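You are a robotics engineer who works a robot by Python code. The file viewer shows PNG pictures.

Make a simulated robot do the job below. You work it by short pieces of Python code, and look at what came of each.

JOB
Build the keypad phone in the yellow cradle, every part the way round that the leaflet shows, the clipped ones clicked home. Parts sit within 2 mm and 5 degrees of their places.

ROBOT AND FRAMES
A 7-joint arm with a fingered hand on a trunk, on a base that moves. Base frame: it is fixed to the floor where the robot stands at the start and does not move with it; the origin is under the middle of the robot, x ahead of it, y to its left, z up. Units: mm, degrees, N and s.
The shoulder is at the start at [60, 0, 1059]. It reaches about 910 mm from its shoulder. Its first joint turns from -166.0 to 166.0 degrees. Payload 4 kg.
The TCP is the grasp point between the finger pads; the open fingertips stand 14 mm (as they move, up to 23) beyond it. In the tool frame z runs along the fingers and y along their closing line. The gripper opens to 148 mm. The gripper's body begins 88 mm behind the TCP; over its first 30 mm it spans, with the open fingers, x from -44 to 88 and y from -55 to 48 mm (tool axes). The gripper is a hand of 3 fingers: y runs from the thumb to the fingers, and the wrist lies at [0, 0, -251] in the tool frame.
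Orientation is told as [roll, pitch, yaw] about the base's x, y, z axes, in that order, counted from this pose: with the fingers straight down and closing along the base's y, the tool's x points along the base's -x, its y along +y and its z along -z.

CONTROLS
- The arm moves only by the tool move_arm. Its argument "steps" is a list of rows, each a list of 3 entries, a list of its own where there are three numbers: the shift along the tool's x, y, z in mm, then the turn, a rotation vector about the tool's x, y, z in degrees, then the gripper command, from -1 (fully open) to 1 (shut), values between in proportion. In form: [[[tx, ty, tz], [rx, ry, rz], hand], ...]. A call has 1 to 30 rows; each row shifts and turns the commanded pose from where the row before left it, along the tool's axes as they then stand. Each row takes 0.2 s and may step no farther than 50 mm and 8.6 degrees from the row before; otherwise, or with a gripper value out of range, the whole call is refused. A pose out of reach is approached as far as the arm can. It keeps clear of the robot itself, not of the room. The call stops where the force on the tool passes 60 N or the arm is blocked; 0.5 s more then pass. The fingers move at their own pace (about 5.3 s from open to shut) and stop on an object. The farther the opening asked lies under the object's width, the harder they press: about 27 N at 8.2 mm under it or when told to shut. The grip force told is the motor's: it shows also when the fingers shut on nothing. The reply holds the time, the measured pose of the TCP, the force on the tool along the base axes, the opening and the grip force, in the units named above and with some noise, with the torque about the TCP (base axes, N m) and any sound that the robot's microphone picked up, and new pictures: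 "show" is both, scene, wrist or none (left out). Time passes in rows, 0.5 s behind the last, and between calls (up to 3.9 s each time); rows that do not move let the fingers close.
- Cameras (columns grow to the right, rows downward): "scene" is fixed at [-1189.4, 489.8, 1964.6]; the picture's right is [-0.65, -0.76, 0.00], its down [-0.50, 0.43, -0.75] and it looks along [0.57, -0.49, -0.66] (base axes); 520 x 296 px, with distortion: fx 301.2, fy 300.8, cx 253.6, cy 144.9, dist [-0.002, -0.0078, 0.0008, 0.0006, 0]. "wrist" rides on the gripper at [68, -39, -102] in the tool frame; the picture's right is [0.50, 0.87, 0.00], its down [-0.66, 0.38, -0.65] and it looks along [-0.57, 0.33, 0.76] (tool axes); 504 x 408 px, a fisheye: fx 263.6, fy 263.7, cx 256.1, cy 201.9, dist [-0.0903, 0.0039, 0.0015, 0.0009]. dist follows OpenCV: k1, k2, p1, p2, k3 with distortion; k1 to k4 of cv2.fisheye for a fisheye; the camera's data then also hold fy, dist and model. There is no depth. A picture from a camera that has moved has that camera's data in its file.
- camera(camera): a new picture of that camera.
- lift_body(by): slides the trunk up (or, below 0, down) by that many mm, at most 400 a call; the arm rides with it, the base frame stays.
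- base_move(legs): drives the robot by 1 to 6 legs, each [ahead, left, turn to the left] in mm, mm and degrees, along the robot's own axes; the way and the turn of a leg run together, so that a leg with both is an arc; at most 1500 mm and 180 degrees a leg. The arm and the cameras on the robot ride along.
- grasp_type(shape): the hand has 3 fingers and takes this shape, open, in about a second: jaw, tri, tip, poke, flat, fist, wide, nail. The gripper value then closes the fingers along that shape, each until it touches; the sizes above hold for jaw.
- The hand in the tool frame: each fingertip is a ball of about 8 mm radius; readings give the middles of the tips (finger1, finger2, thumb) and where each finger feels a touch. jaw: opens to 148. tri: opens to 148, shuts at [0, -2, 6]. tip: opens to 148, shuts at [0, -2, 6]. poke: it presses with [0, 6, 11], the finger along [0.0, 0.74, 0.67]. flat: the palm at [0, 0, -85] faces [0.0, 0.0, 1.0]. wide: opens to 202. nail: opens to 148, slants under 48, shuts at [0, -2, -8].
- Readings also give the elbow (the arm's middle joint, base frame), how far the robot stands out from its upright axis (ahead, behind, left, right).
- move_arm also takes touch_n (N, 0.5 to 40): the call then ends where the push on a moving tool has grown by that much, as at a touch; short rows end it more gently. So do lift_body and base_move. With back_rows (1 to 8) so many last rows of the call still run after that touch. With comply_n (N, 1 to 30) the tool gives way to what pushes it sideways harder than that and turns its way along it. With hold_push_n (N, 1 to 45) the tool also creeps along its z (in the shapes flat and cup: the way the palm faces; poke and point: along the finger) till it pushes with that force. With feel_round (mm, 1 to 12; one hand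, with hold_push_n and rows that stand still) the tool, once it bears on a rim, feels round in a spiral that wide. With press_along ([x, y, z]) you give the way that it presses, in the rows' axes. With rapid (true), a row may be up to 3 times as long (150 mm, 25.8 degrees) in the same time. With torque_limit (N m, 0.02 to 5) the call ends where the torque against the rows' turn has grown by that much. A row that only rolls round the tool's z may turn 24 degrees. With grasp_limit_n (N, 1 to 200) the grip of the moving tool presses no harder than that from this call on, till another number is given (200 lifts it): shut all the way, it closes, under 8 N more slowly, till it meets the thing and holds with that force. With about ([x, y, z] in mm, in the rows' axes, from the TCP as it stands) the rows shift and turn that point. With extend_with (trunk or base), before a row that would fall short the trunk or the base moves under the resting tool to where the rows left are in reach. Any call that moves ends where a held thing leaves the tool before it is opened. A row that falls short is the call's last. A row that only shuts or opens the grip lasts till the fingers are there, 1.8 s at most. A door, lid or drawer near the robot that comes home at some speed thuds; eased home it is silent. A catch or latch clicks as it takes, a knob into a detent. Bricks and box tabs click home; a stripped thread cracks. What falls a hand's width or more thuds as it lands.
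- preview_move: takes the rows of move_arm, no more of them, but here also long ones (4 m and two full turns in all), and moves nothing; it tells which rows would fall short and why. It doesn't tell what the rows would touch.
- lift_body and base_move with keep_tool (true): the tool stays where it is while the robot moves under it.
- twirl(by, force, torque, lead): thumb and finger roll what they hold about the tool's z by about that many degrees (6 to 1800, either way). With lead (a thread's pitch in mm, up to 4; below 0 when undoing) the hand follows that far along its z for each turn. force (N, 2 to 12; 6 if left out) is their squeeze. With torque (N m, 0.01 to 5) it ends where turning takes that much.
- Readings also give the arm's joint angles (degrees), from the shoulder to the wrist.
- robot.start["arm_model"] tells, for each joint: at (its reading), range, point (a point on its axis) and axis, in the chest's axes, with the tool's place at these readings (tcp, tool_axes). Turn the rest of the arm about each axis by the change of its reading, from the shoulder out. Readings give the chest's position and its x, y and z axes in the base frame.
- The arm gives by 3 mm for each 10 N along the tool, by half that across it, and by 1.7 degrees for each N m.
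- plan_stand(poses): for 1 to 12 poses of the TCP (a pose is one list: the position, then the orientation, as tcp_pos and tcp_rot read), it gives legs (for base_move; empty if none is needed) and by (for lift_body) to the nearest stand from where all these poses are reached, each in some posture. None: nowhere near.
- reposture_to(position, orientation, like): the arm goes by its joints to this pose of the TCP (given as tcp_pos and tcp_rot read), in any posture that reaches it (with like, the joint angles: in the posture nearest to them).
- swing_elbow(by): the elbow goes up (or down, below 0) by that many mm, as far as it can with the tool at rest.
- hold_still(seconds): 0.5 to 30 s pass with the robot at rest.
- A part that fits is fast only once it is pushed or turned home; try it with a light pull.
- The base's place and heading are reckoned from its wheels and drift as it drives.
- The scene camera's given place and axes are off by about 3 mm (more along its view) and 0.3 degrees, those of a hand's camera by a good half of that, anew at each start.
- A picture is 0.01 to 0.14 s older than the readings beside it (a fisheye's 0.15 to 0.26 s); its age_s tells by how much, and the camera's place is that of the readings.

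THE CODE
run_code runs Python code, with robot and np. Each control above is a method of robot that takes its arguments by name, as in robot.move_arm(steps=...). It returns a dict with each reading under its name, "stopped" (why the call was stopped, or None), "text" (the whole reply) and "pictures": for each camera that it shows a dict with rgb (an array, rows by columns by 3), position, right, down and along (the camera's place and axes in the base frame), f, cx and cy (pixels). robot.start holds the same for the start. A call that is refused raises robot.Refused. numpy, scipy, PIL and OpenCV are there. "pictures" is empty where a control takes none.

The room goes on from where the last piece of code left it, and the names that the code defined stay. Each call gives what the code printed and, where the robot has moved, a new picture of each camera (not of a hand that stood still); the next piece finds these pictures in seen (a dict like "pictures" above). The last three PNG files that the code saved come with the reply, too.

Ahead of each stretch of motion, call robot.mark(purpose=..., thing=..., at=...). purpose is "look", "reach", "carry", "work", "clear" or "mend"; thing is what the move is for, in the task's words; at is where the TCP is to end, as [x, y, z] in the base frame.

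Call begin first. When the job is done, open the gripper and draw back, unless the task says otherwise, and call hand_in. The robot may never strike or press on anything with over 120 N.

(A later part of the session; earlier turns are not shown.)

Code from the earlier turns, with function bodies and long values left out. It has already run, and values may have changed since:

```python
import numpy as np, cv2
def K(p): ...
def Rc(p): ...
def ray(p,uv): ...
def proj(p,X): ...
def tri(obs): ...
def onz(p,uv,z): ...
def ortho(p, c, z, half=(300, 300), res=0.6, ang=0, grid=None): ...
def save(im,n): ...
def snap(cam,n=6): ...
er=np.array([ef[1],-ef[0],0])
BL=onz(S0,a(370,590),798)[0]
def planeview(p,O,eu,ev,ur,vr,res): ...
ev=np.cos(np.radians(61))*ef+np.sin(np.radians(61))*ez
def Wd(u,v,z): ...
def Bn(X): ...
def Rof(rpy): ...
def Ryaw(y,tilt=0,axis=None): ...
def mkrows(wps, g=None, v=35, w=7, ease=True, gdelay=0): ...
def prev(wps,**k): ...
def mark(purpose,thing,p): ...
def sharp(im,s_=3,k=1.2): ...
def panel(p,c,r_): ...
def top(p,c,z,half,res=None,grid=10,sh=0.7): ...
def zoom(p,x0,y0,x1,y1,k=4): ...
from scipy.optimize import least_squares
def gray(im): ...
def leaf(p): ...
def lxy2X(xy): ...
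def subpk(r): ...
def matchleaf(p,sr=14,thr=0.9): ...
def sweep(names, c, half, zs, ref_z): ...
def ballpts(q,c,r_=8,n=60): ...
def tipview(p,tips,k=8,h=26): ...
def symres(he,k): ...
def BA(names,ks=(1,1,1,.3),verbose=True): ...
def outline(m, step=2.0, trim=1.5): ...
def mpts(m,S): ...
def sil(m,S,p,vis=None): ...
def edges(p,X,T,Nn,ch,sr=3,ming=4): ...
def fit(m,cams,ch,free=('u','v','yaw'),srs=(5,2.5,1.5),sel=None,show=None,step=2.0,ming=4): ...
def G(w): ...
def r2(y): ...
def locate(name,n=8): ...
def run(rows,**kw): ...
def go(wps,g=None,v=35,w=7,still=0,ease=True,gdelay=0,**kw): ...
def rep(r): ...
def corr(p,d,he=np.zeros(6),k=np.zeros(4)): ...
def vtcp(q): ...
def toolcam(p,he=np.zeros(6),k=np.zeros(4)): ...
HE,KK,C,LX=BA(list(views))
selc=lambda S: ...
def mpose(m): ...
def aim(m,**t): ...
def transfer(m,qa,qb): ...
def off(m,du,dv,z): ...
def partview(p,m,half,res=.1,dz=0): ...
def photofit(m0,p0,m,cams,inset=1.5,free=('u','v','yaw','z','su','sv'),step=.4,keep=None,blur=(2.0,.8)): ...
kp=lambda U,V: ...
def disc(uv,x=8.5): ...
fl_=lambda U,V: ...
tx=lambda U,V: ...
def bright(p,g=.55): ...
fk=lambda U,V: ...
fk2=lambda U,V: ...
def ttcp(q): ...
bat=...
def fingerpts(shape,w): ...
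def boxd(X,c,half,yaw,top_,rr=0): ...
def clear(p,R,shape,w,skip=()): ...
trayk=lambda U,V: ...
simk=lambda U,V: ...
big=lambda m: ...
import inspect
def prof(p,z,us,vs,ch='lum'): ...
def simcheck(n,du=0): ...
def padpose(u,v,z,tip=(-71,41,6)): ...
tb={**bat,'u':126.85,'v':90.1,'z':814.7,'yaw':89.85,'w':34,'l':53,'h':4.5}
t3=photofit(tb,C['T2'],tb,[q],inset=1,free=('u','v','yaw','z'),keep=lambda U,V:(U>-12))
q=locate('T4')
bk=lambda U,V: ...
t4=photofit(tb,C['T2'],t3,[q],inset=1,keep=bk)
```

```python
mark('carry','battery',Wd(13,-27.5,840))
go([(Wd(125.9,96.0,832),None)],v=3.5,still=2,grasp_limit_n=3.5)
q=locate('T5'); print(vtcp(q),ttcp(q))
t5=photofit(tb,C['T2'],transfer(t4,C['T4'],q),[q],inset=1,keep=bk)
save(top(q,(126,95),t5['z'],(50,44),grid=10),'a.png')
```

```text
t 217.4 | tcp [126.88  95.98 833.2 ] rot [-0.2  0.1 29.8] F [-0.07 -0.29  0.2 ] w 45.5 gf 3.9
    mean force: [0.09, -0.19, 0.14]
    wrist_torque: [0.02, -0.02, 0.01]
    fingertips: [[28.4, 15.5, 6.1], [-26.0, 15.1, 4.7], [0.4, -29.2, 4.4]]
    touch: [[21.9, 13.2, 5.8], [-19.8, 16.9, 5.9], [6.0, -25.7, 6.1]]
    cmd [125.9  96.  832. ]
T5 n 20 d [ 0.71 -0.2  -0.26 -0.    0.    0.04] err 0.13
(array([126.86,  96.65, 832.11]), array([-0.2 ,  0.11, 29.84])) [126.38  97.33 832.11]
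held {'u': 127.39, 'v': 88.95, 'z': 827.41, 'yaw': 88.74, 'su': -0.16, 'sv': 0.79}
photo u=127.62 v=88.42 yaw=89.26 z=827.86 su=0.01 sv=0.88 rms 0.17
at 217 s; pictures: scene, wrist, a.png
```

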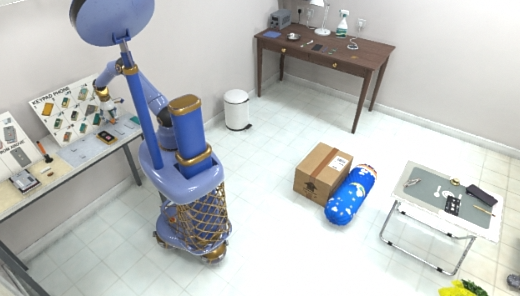

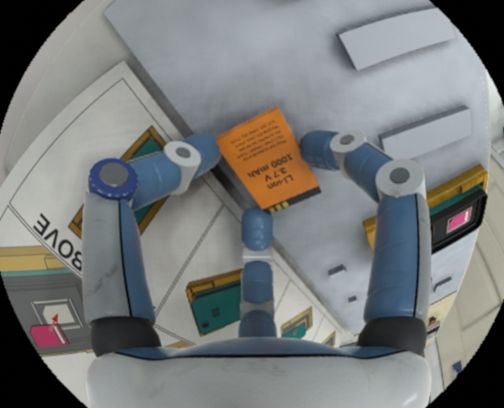

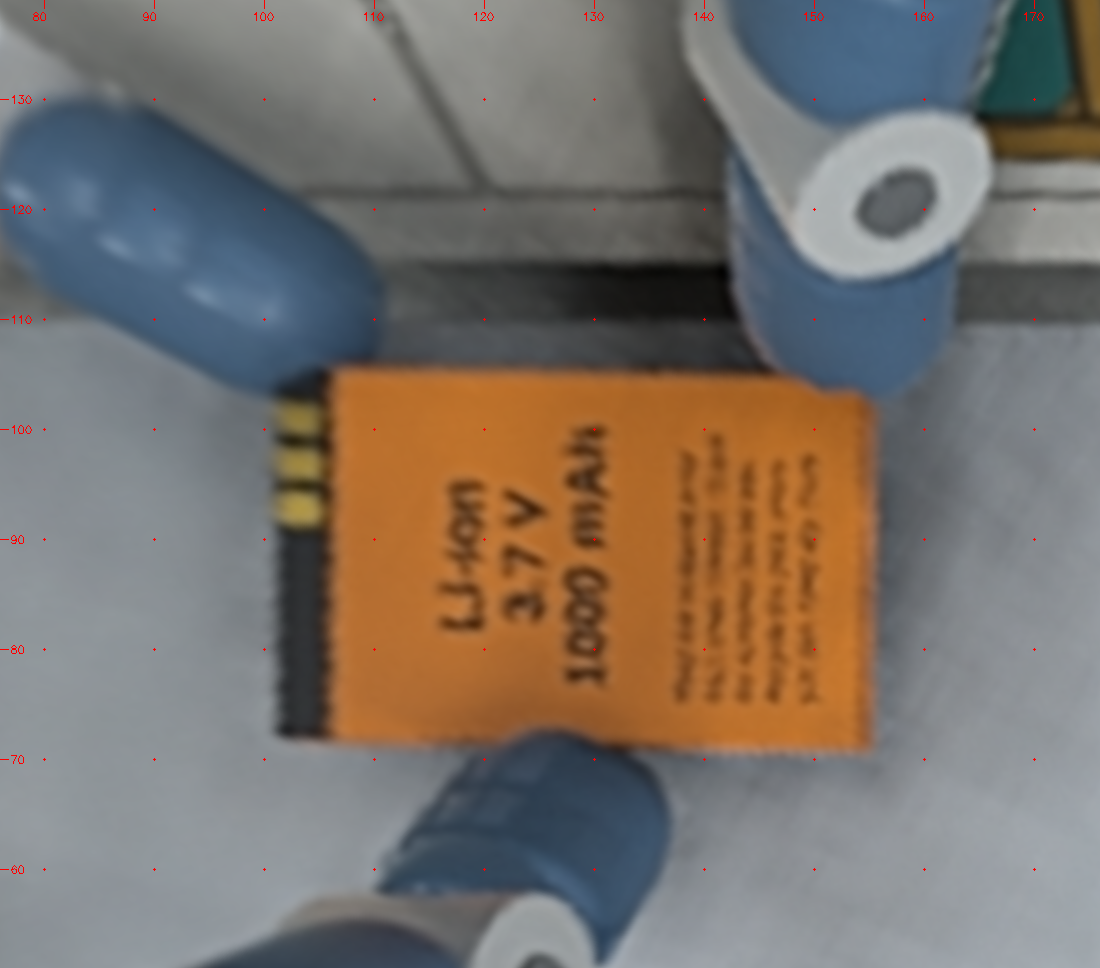

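```python
p,R=aim(t5,u=5.0,v=-27.5,z=844,yaw=-1.0,su=0,sv=0); print(Bn(p))
wps=[(Wd(116,78,850),Ryaw(20)),(Wd(30,-12,856),Ryaw(-50)),(p,R)]
rows,_,_=mkrows(wps,v=18,w=7); print(len(rows)); pv=robot.preview_move(steps=rows)['text']; print(pv)
```

```text
[ 12.65 -25.81 848.02]
14
every row is in reach
fingertips at the last pose, as now bent (base frame): [[429.0, 270.0, 843.0], [465.0, 230.0, 843.0], [415.0, 219.0, 843.0]]
at 217 s; pictures: scene, wrist
```

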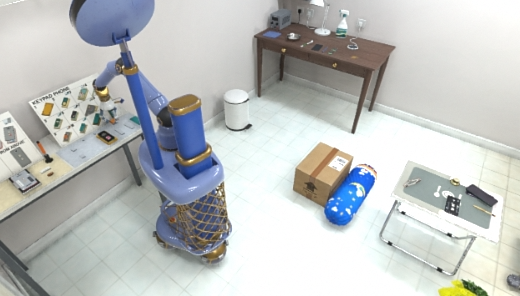

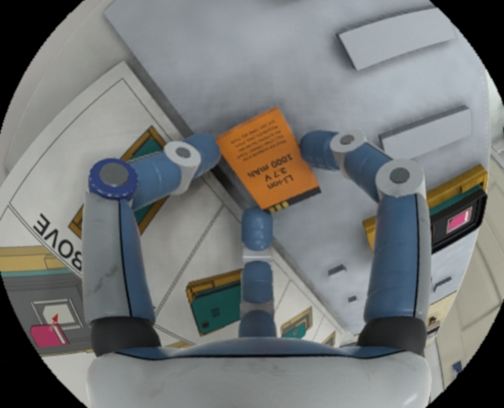

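```python
go(wps,v=18,w=6,still=2,grasp_limit_n=3.5)
q=locate('T6'); print(vtcp(q),ttcp(q))
t6=photofit(tb,C['T2'],transfer(t5,C['T5'],q),[q],inset=1,keep=bk)
g_=lambda im:np.clip((im/255.)**.6*290,0,255).astype(np.uint8)
save(g_(np.hstack([top(q,(5,-8),821,(38,66),res=.11,grid=10),top(C['S13'],(5,-8),821,(38,66),res=.11,grid=10)])),'a.png')
```

```text
t 221.7 | tcp [ 12.47 -26.79 848.9 ] rot [  0.3   0.6 -60.1] F [-0.46 -0.2  -1.3 ] w 46.3 gf 3.7
    mean force: [-0.51, 0.05, -0.44]
    wrist_torque: [-0.01, 0.03, 0.0]
    fingertips: [[27.3, 16.4, 5.3], [-26.0, 15.1, 4.7], [0.4, -29.2, 4.4]]
    touch: [[22.1, 13.0, 5.6], [-20.7, 16.8, 5.3], [6.1, -26.6, 4.6]]
    cmd [ 12.65 -25.81 848.02]
T6 n 30 d [-0.3   0.76  0.61 -0.04 -0.05  0.1 ] err 0.13
(array([ 11.81, -26.29, 849.16]), array([  0.23,   0.46, -60.17])) [ 12.49 -25.82 849.16]
held {'u': 3.54, 'v': -27.05, 'z': 844.98, 'yaw': -0.75, 'su': 0.36, 'sv': 0.19}
photo u=3.96 v=-26.25 yaw=-0.85 z=844.06 su=-0.25 sv=1.39 rms 0.21
at 222 s; pictures: scene, wrist, a.png
```

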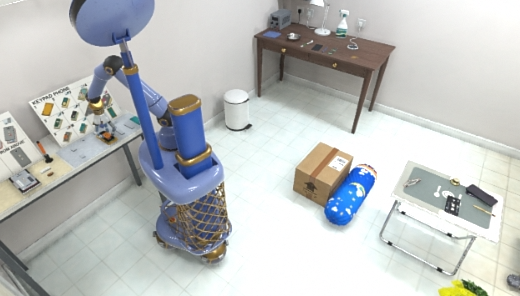

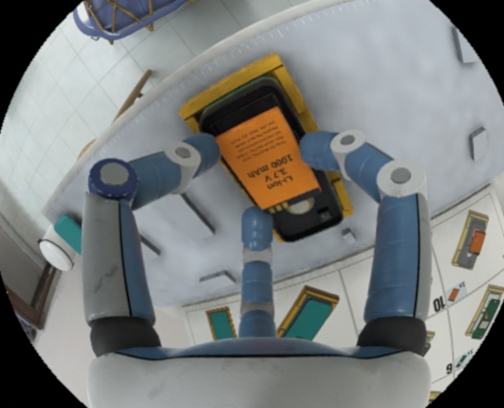

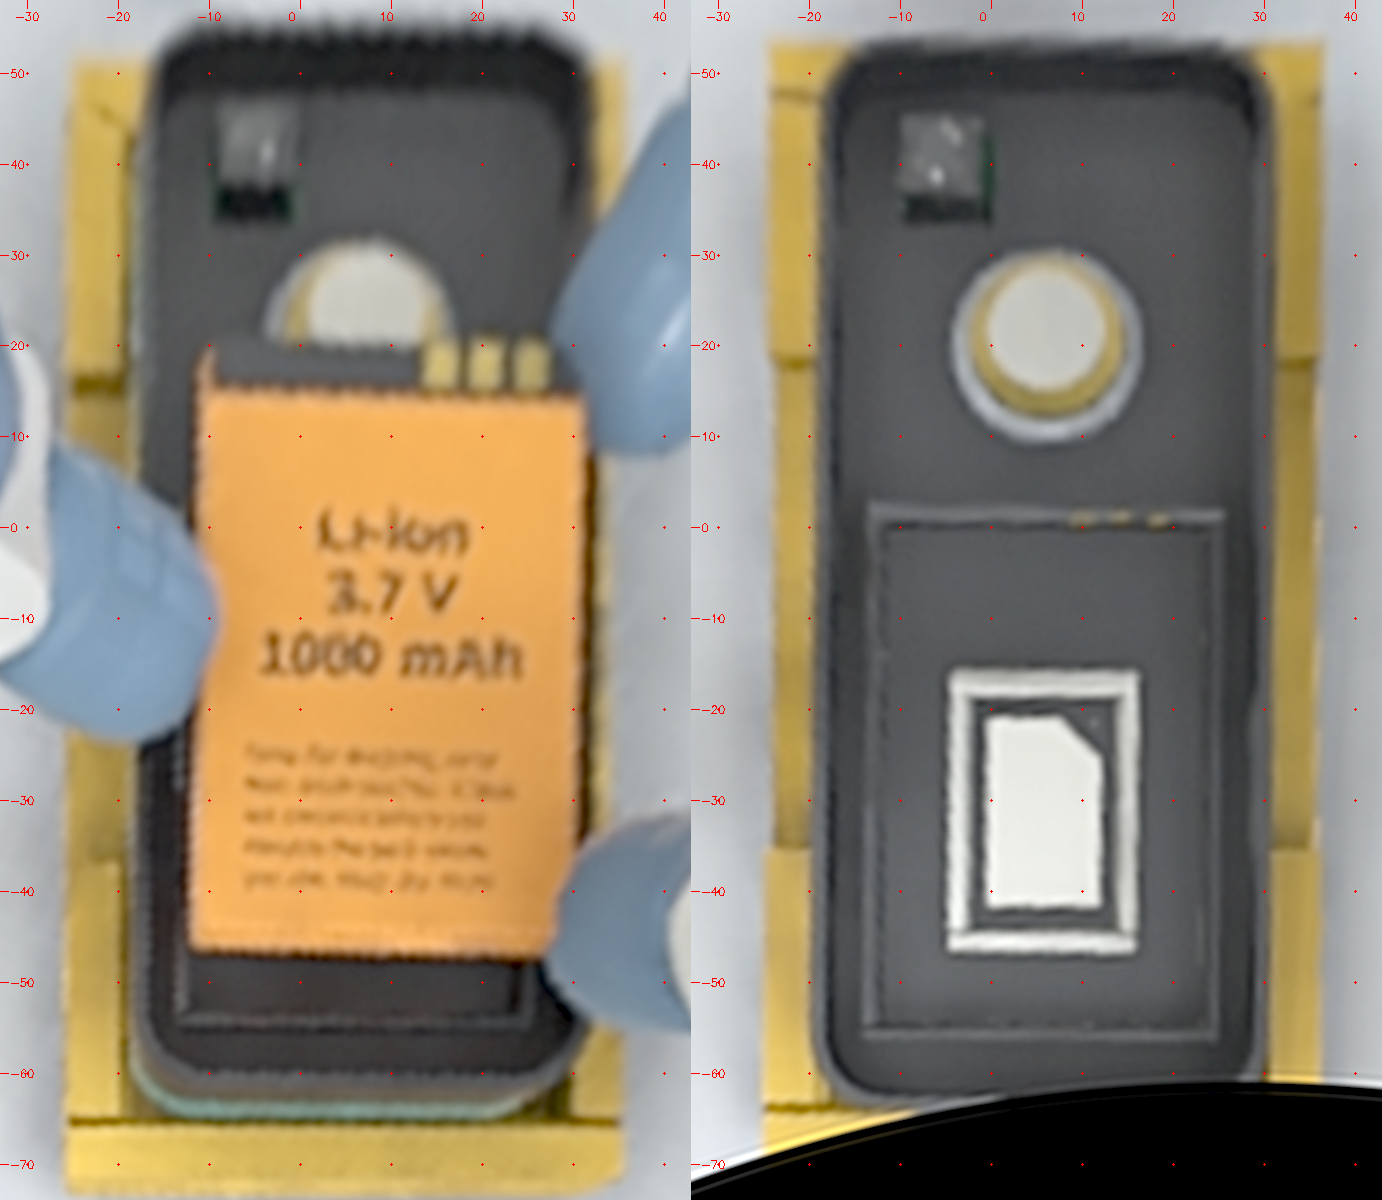

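```python
tt=transfer(t5,C['T5'],C['T6'])
t6m={**t6,**{k:(t6[k]+tt[k])/2 for k in('u','v','z','yaw','su','sv')}}
p,R=aim(t6m,u=5.1,v=-27.3,z=837.3,yaw=-1.0,su=0,sv=0); print(Bn(p))
go([(p,R)],v=3.5,still=2,grasp_limit_n=3.5)
q=locate('T7'); print(vtcp(q),ttcp(q),Bn(q['position']))
t7=photofit(tb,C['T2'],transfer(t6m,C['T6'],q),[q],inset=1,keep=bk)
save(g_(np.vstack([top(C[n],(5,-56),824,(33,12),res=.05,grid=2) for n in('T6','T7','M17')])),'a.png')
save(g_(np.vstack([top(C[n],(6,35),824,(33,20),res=.06,grid=2) for n in('T7','S13')])),'b.png')
```

```text
held {'u': 3.54, 'v': -27.05, 'z': 844.98, 'yaw': -0.75, 'su': 0.36, 'sv': 0.19}
[ 14.01 -26.45 840.78]
t 223.0 | tcp [ 14.42 -25.5  842.5 ] rot [ -0.2   0.8 -60.2] F [-1.    0.55  3.  ] w 46.6 gf 3.8
    mean force: [0.76, 0.27, 3.08]
    wrist_torque: [0.01, -0.06, 0.02]
    fingertips: [[27.3, 16.4, 5.3], [-26.0, 15.1, 4.7], [0.4, -29.2, 4.4]]
    touch: [[22.2, 12.9, 5.5], [-22.9, 15.8, 10.6], [6.7, -26.5, 5.3]]
    cmd [ 14.01 -26.45 840.78]
T7 n 29 d [ 0.13  1.38 -0.15  0.    0.06  0.15] err 0.09
(array([ 13.07, -25.59, 842.09]), array([ -0.18,   0.75, -60.11])) [ 13.75 -25.12 842.08] [-23.41 -90.85 946.14]
held {'u': 5.0, 'v': -25.99, 'z': 837.46, 'yaw': -0.74, 'su': 0.01, 'sv': 0.29}
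photo u=5.12 v=-25.55 yaw=-1.04 z=837.31 su=0.07 sv=1.36 rms 0.21
at 223 s; pictures: scene, wrist, a.png, b.png
```

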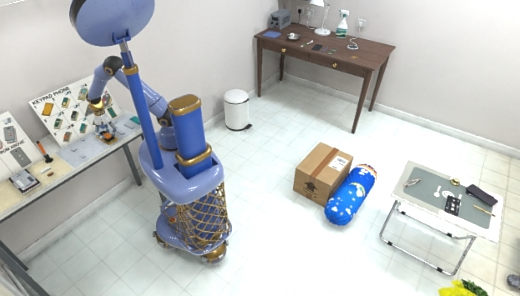

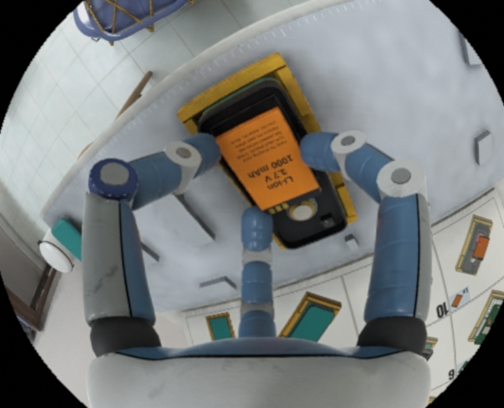

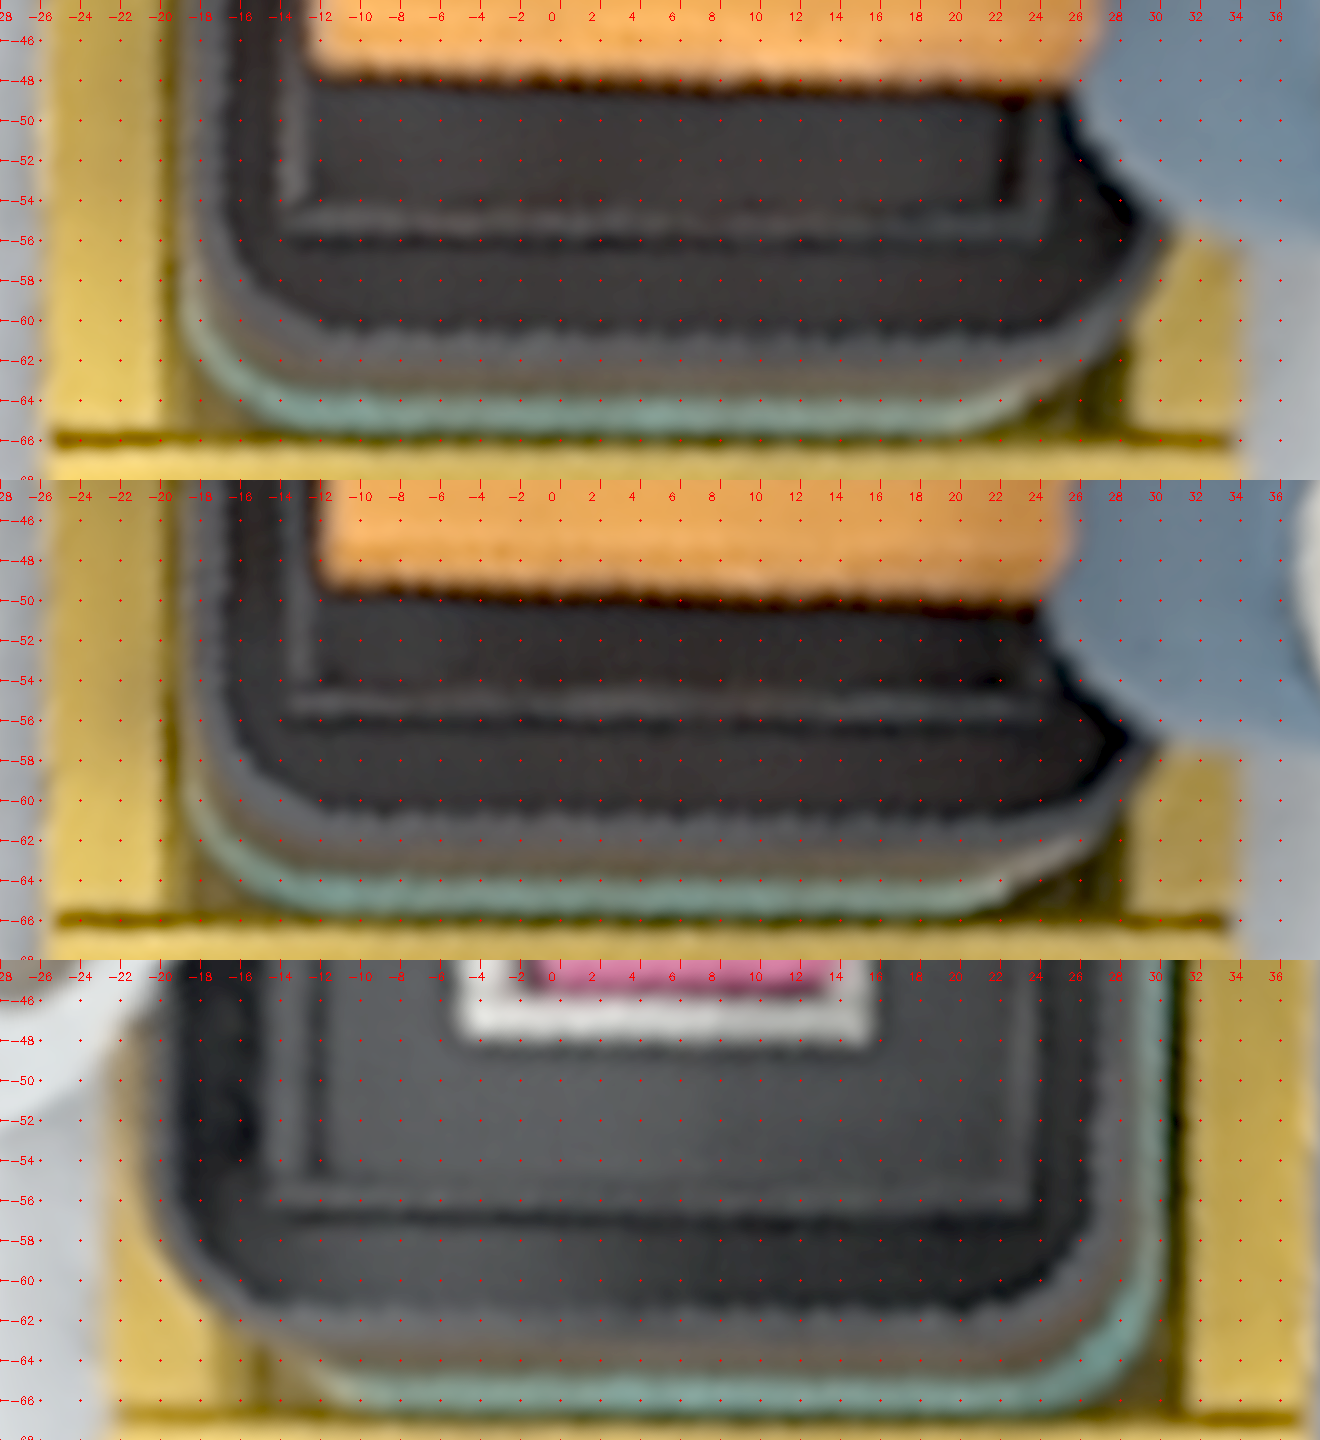

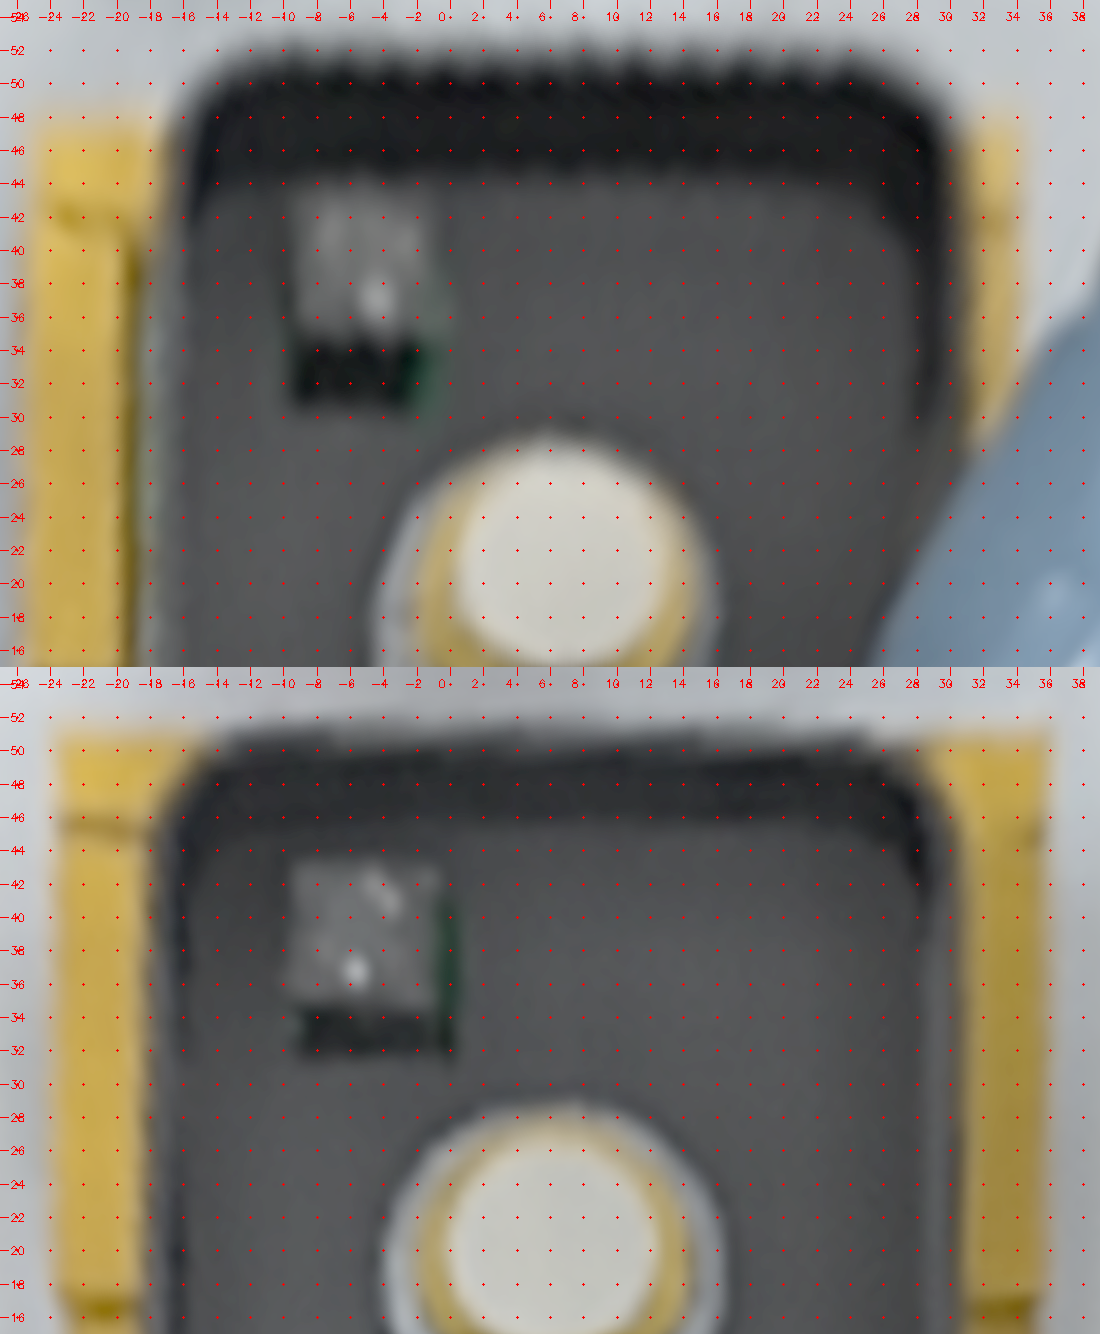

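```python
p=Wd(14.6,-28.75,841.9)
mark('carry','battery',p)
go([(Wd(14.05,-26.6,842.0),None),(p,None)],v=1.3,ease=False,still=2,grasp_limit_n=3.5)
q=locate('T8'); print(vtcp(q),ttcp(q),Bn(q['position']))
t8=photofit(tb,C['T2'],transfer(t7,C['T7'],q),[q],inset=1,keep=bk)
save(g_(np.vstack([top(q,(5,-54),z,(33,12),res=.05,grid=2) for z in(825.5,833)])),'a.png')
```

```text
t 224.1 | tcp [ 15.99 -28.85 843.5 ] rot [ -0.3   0.8 -60.2] F [-0.44  0.31  2.1 ] w 46.5 gf 3.9
    mean force: [0.45, 0.42, 1.17]
    wrist_torque: [0.02, -0.01, 0.03]
    fingertips: [[27.3, 16.4, 5.3], [-26.0, 15.1, 4.7], [0.4, -29.2, 4.4]]
    touch: [[22.3, 13.5, 4.7], [-21.9, 16.5, 8.1], [6.3, -25.6, 4.7]]
    cmd [ 14.6  -28.75 841.9 ]
T8 n 29 d [-0.03  1.    0.25  0.01 -0.03  0.14] err 0.09
(array([ 14.18, -28.79, 842.8 ]), array([ -0.3 ,   0.83, -60.12])) [ 14.86 -28.32 842.79] [-22.29 -93.79 947.02]
held {'u': 6.23, 'v': -28.76, 'z': 838.02, 'yaw': -1.04, 'su': 0.06, 'sv': 1.22}
photo u=6.13 v=-28.55 yaw=-0.86 z=837.93 su=-0.09 sv=1.04 rms 0.20
at 224 s; pictures: scene, wrist, a.png
```

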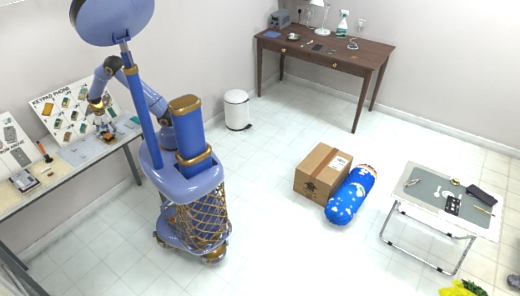

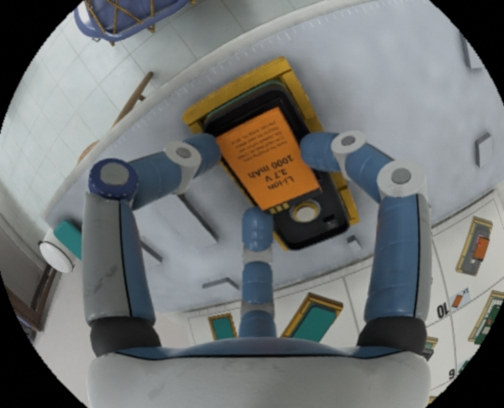

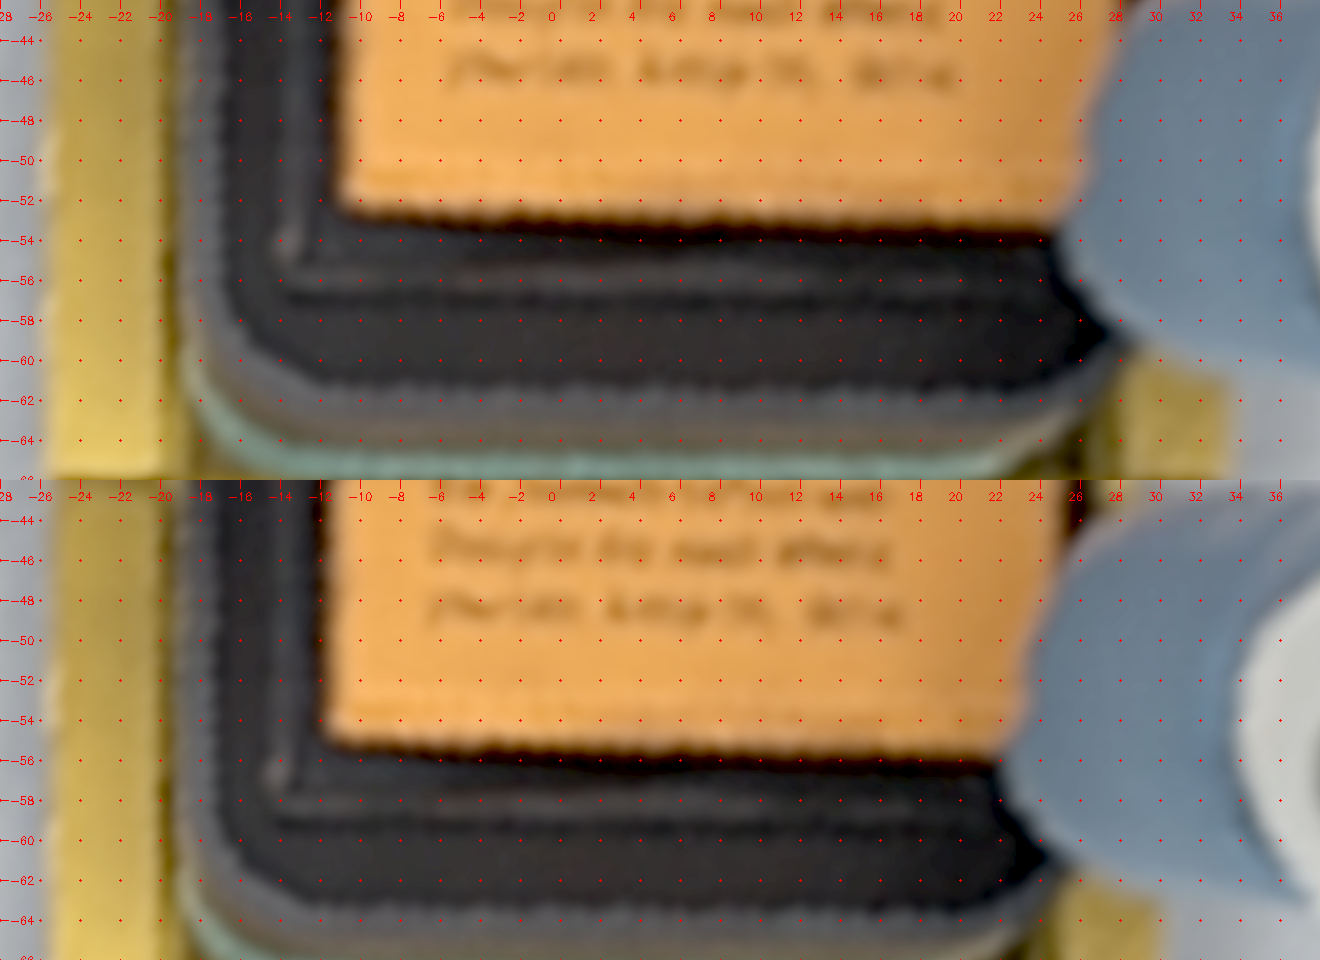

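```python
p=Wd(14.5,-28.3,842.6)
go([(p,None)],still=1,grasp_limit_n=3.5)
mark('clear','battery',p)
run([[[0,0,0],[0,0,0],G(60)]]*3,grasp_limit_n=3.5)
q=locate('T9'); print(vtcp(q),ttcp(q),Bn(q['position']))
t9=photofit(tb,C['T2'],{**t8,'u':5.5,'v':-28,'z':827.5,'su':0,'sv':0},[q],inset=1,keep=bk)
save(g_(top(q,(5,-28),826,(33,38),grid=5)),'a.png')
```

```text
t 224.7 | tcp [ 13.99 -27.76 843.4 ] rot [ -0.2   0.9 -60.2] F [ 0.56 -0.24  0.9 ] w 46.4 gf 3.7
    wrist_torque: [-0.01, -0.05, -0.01]
    fingertips: [[27.3, 16.4, 5.3], [-26.0, 15.1, 4.7], [0.4, -29.2, 4.4]]
    touch: [[21.6, 12.7, 4.4], [-22.5, 15.7, 7.9], [5.8, -25.2, 4.9]]
    cmd [ 14.5 -28.3 842.6]
t 226.6 | tcp [ 14.67 -28.34 843.4 ] rot [ -0.1   0.8 -60.2] F [ 0.04 -1.14  2.4 ] w 61.1 gf 0.0
    mean force: [-0.51, -0.05, 1.19]
    wrist_torque: [-0.06, -0.09, -0.01]
    fingertips: [[32.9, 19.6, 6.0], [-33.9, 19.8, 5.8], [0.0, -36.9, 6.0]]
    touch: [-, [-32.2, 24.0, 15.0], -]
    cmd [ 14.5 -28.3 842.6]
T9 n 30 d [ 0.04  0.99  0.    0.1   0.08 -0.  ] err 0.11
(array([ 13.43, -28.17, 843.04]), array([ -0.2 ,   0.77, -60.13])) [ 14.11 -27.69 843.03] [-23.07 -93.37 947.12]
photo u=6.62 v=-26.96 yaw=-0.32 z=828.13 su=0.82 sv=0.55 rms 0.22
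at 227 s; pictures: scene, wrist, a.png
```

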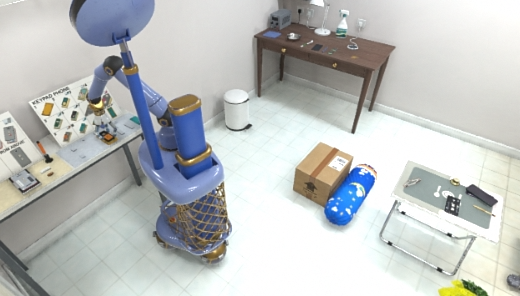

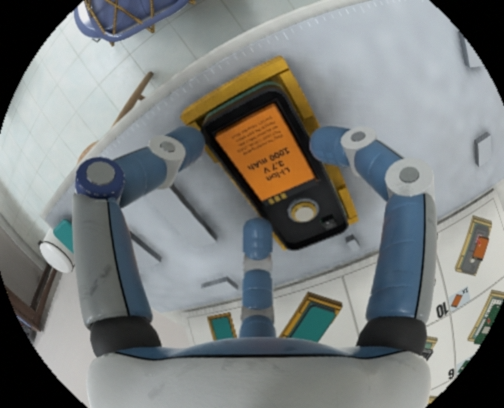

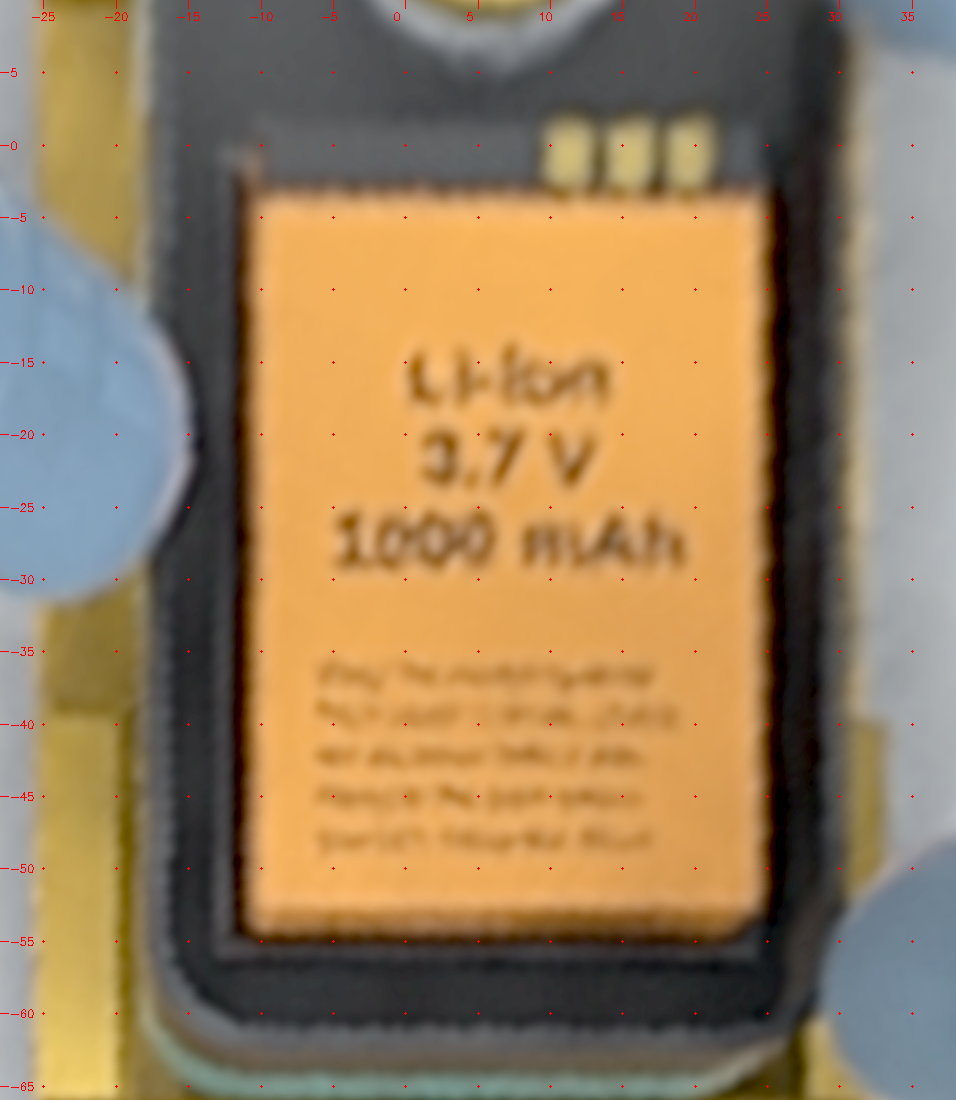

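```python
p=Wd(22,-24,862)
mark('clear','battery',p)
go([(Wd(14.5,-28.3,851),None),(p,Ryaw(-42))],v=9,w=6,still=2,grasp_limit_n=3.5)
q=locate('T10'); print(vtcp(q),ttcp(q),Bn(q['position']))
t10=photofit(tb,C['T2'],t9,[q],inset=1,keep=bk)
save(g_(top(q,(5,-28),828,(33,38),grid=5)),'a.png')
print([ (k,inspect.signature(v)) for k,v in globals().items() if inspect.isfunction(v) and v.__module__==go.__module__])
```

```text
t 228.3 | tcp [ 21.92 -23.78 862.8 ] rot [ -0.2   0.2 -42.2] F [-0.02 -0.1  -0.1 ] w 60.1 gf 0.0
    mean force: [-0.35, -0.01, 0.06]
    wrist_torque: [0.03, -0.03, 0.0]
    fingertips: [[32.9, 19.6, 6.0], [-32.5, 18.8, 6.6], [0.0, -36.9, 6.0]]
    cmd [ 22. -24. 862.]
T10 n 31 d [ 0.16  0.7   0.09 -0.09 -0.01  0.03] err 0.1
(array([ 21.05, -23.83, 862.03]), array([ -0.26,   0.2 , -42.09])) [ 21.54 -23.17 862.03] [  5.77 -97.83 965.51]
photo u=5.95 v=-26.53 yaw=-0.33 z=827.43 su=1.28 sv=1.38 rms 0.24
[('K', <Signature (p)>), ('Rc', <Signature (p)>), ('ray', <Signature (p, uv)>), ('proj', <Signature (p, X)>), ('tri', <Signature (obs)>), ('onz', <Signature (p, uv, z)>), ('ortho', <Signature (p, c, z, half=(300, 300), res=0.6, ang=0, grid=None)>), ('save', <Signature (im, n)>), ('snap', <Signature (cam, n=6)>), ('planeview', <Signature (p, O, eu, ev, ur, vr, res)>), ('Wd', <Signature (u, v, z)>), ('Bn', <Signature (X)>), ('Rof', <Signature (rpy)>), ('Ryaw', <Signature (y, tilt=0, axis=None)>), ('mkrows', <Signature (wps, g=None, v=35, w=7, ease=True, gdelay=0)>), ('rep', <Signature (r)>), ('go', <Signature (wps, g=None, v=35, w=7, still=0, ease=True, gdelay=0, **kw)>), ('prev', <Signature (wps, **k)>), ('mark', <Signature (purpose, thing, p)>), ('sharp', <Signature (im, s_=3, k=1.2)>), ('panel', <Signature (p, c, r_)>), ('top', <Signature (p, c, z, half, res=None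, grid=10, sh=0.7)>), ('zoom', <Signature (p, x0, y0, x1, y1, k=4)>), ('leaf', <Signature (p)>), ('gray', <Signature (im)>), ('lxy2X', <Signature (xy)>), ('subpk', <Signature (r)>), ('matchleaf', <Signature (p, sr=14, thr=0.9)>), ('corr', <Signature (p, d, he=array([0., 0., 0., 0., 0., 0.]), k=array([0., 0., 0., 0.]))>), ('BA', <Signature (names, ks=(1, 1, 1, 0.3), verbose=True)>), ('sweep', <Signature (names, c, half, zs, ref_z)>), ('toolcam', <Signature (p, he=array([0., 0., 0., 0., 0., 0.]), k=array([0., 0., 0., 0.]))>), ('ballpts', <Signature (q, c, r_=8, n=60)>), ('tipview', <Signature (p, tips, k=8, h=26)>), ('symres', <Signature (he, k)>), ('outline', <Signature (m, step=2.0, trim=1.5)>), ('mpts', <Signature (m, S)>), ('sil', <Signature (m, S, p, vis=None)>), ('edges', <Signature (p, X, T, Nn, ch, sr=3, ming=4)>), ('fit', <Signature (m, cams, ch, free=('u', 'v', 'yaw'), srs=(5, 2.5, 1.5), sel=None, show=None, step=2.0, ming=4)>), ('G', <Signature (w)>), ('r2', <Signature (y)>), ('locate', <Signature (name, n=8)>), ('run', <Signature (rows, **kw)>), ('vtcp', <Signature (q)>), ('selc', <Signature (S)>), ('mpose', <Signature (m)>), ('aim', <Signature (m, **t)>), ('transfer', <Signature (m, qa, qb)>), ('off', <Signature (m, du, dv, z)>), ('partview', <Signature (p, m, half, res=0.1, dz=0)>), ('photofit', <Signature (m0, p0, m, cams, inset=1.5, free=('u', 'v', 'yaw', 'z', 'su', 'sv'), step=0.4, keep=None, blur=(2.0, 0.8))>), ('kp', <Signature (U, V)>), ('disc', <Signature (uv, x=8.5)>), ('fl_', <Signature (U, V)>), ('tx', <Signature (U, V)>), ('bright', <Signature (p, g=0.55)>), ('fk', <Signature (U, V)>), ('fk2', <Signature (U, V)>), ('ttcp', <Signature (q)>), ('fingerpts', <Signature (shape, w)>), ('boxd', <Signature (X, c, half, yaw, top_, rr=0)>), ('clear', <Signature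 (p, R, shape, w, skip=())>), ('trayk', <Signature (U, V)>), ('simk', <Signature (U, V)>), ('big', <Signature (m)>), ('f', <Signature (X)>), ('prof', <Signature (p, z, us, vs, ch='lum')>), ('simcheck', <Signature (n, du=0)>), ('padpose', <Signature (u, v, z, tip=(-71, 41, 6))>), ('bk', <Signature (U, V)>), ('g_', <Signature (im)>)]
at 228 s; pictures: scene, wrist, a.png
```

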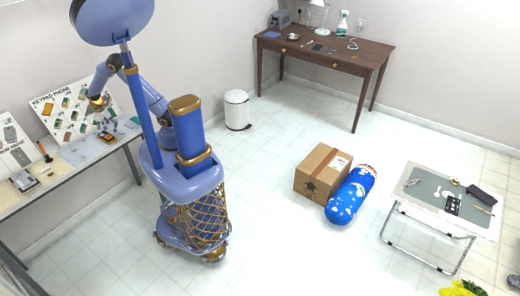

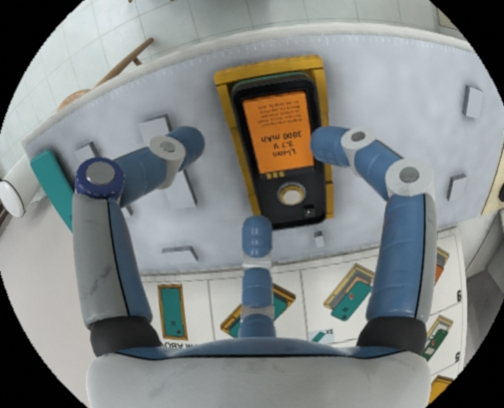

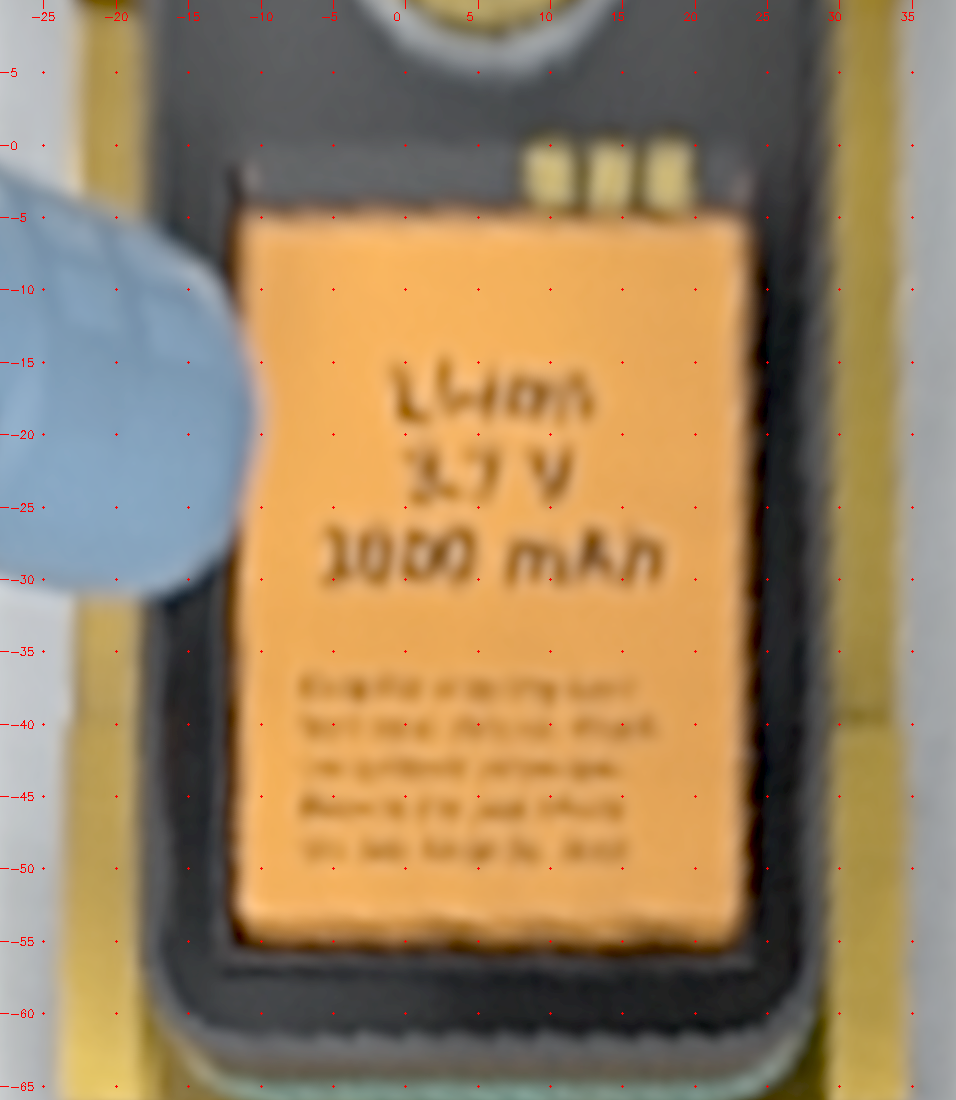

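```python
def patchz(a,b,c,half,z0,ch='lum'):
    pa,pb=C[a],C[b]; ca=Bn(pa['position'])
    us=np.arange(c[0]-half[0],c[0]+half[0],.25); vs=np.arange(c[1]-half[1],c[1]+half[1],.25)
    def nrm(I):
        I=cv2.GaussianBlur(I,(0,0),1.6); I=I/cv2.GaussianBlur(I,(0,0),14); return ((I-I.mean())/I.std()).ravel()
    A=nrm(prof(pa,z0,us,vs,ch)); f=lambda x:nrm(prof(pb,z0,us+x[0],vs+x[1],ch))-A
    x0=min(((i,j) for i in np.arange(-2,2.1,.5) for j in np.arange(-2,2.1,.5)),key=lambda x:(f(x)**2).sum())
    o=least_squares(f,np.array(x0)+.01,lambda x:np.array([(f(x+e*.05)-f(x-e*.05))/.1 for e in np.eye(2)]).T)
    cb=Bn(pb['position']); k=(np.array(c)-cb[:2])/(cb[2]-z0)-(np.array(c)-ca[:2])/(ca[2]-z0)
    dz=o.x@k/(k@k); return 'z %.2f resid %s rms %.2f k %s'%(z0+dz,(o.x-k*dz).round(2),o.fun.std(),k.round(2))
PT={'contacts':((14,-3),(8,4),828),'big text':((7,-23),(11,8),828),'small text':((6,-43),(12,8),828),'speaker':((6.3,20),(7,7),824.5),'cradle nl':((-23,-68),(6,6),816.4),'cradle nr':((35,-68),(6,6),816.4),'rim fl':((-14,47),(6,6),828),'rim fr':((27,47),(6,6),828)}
for k,a in PT.items(): print(k,patchz('T9','T10',*a))
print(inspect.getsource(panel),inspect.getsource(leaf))
```

```text
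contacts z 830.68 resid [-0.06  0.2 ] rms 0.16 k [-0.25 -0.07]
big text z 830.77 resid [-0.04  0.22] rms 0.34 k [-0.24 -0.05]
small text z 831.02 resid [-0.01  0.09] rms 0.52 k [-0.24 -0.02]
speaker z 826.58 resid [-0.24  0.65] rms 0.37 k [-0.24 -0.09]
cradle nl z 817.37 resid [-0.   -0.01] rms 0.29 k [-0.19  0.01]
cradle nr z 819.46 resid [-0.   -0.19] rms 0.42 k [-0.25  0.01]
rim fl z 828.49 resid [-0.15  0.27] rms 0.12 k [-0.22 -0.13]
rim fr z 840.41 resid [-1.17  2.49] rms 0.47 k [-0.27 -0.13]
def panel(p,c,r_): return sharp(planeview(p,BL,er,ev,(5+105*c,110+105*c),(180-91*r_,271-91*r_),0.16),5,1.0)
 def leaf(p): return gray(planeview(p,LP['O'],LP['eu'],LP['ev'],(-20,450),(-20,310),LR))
at 228 s; pictures: none, as the robot has not moved
```

```python
def bestpanel(c,r_,n=3):
    X=BL+er*(57+105*c)+ev*(225-91*r_); o=[]
    for k,p in C.items():
        uv=proj(p,np.array([X,X+er*10,X+ev*10])); d=uv[1:]-uv[0]
        if (X-p['position'])@p['along']>0 and np.hypot(*(uv[0]-[252,204]))<245 and uv[0,1]<385 and not(95<uv[0,0]<430 and uv[0,1]>335) and not(80<uv[0,0]<150 and uv[0,1]>160) and not(365<uv[0,0]<435 and uv[0,1]>160) and not(235<uv[0,0]<280 and uv[0,1]>200): o.append((abs(np.linalg.det(d))**.5/10,k))
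    o.sort(reverse=True); print(c,r_,[(round(a,2),k) for a,k in o[:n]]); return [k for a,k in o[:n]]
rows_=[np.hstack([cv2.resize(np.clip(panel(C[k],c,r_),0,255).astype(np.uint8),None,fx=.7,fy=.7) for k in bestpanel(c,r_)+['L1']]) for c,r_ in((1,1),(0,2),(1,2),(3,2))]
save(np.vstack(rows_),'a.png')
```

```text
1 1 [(np.float64(1.03), 'L2'), (np.float64(0.91), 'A2'), (np.float64(0.9), 'A8')]
0 2 [(np.float64(1.3), 'D2'), (np.float64(1.29), 'D3'), (np.float64(1.29), 'D6')]
1 2 [(np.float64(1.55), 'M2'), (np.float64(1.55), 'M3'), (np.float64(1.54), 'M7')]
3 2 [(np.float64(0.87), 'T1'), (np.float64(0.84), 'M1'), (np.float64(0.84), 'M3')]
at 228 s; pictures: a.png
```

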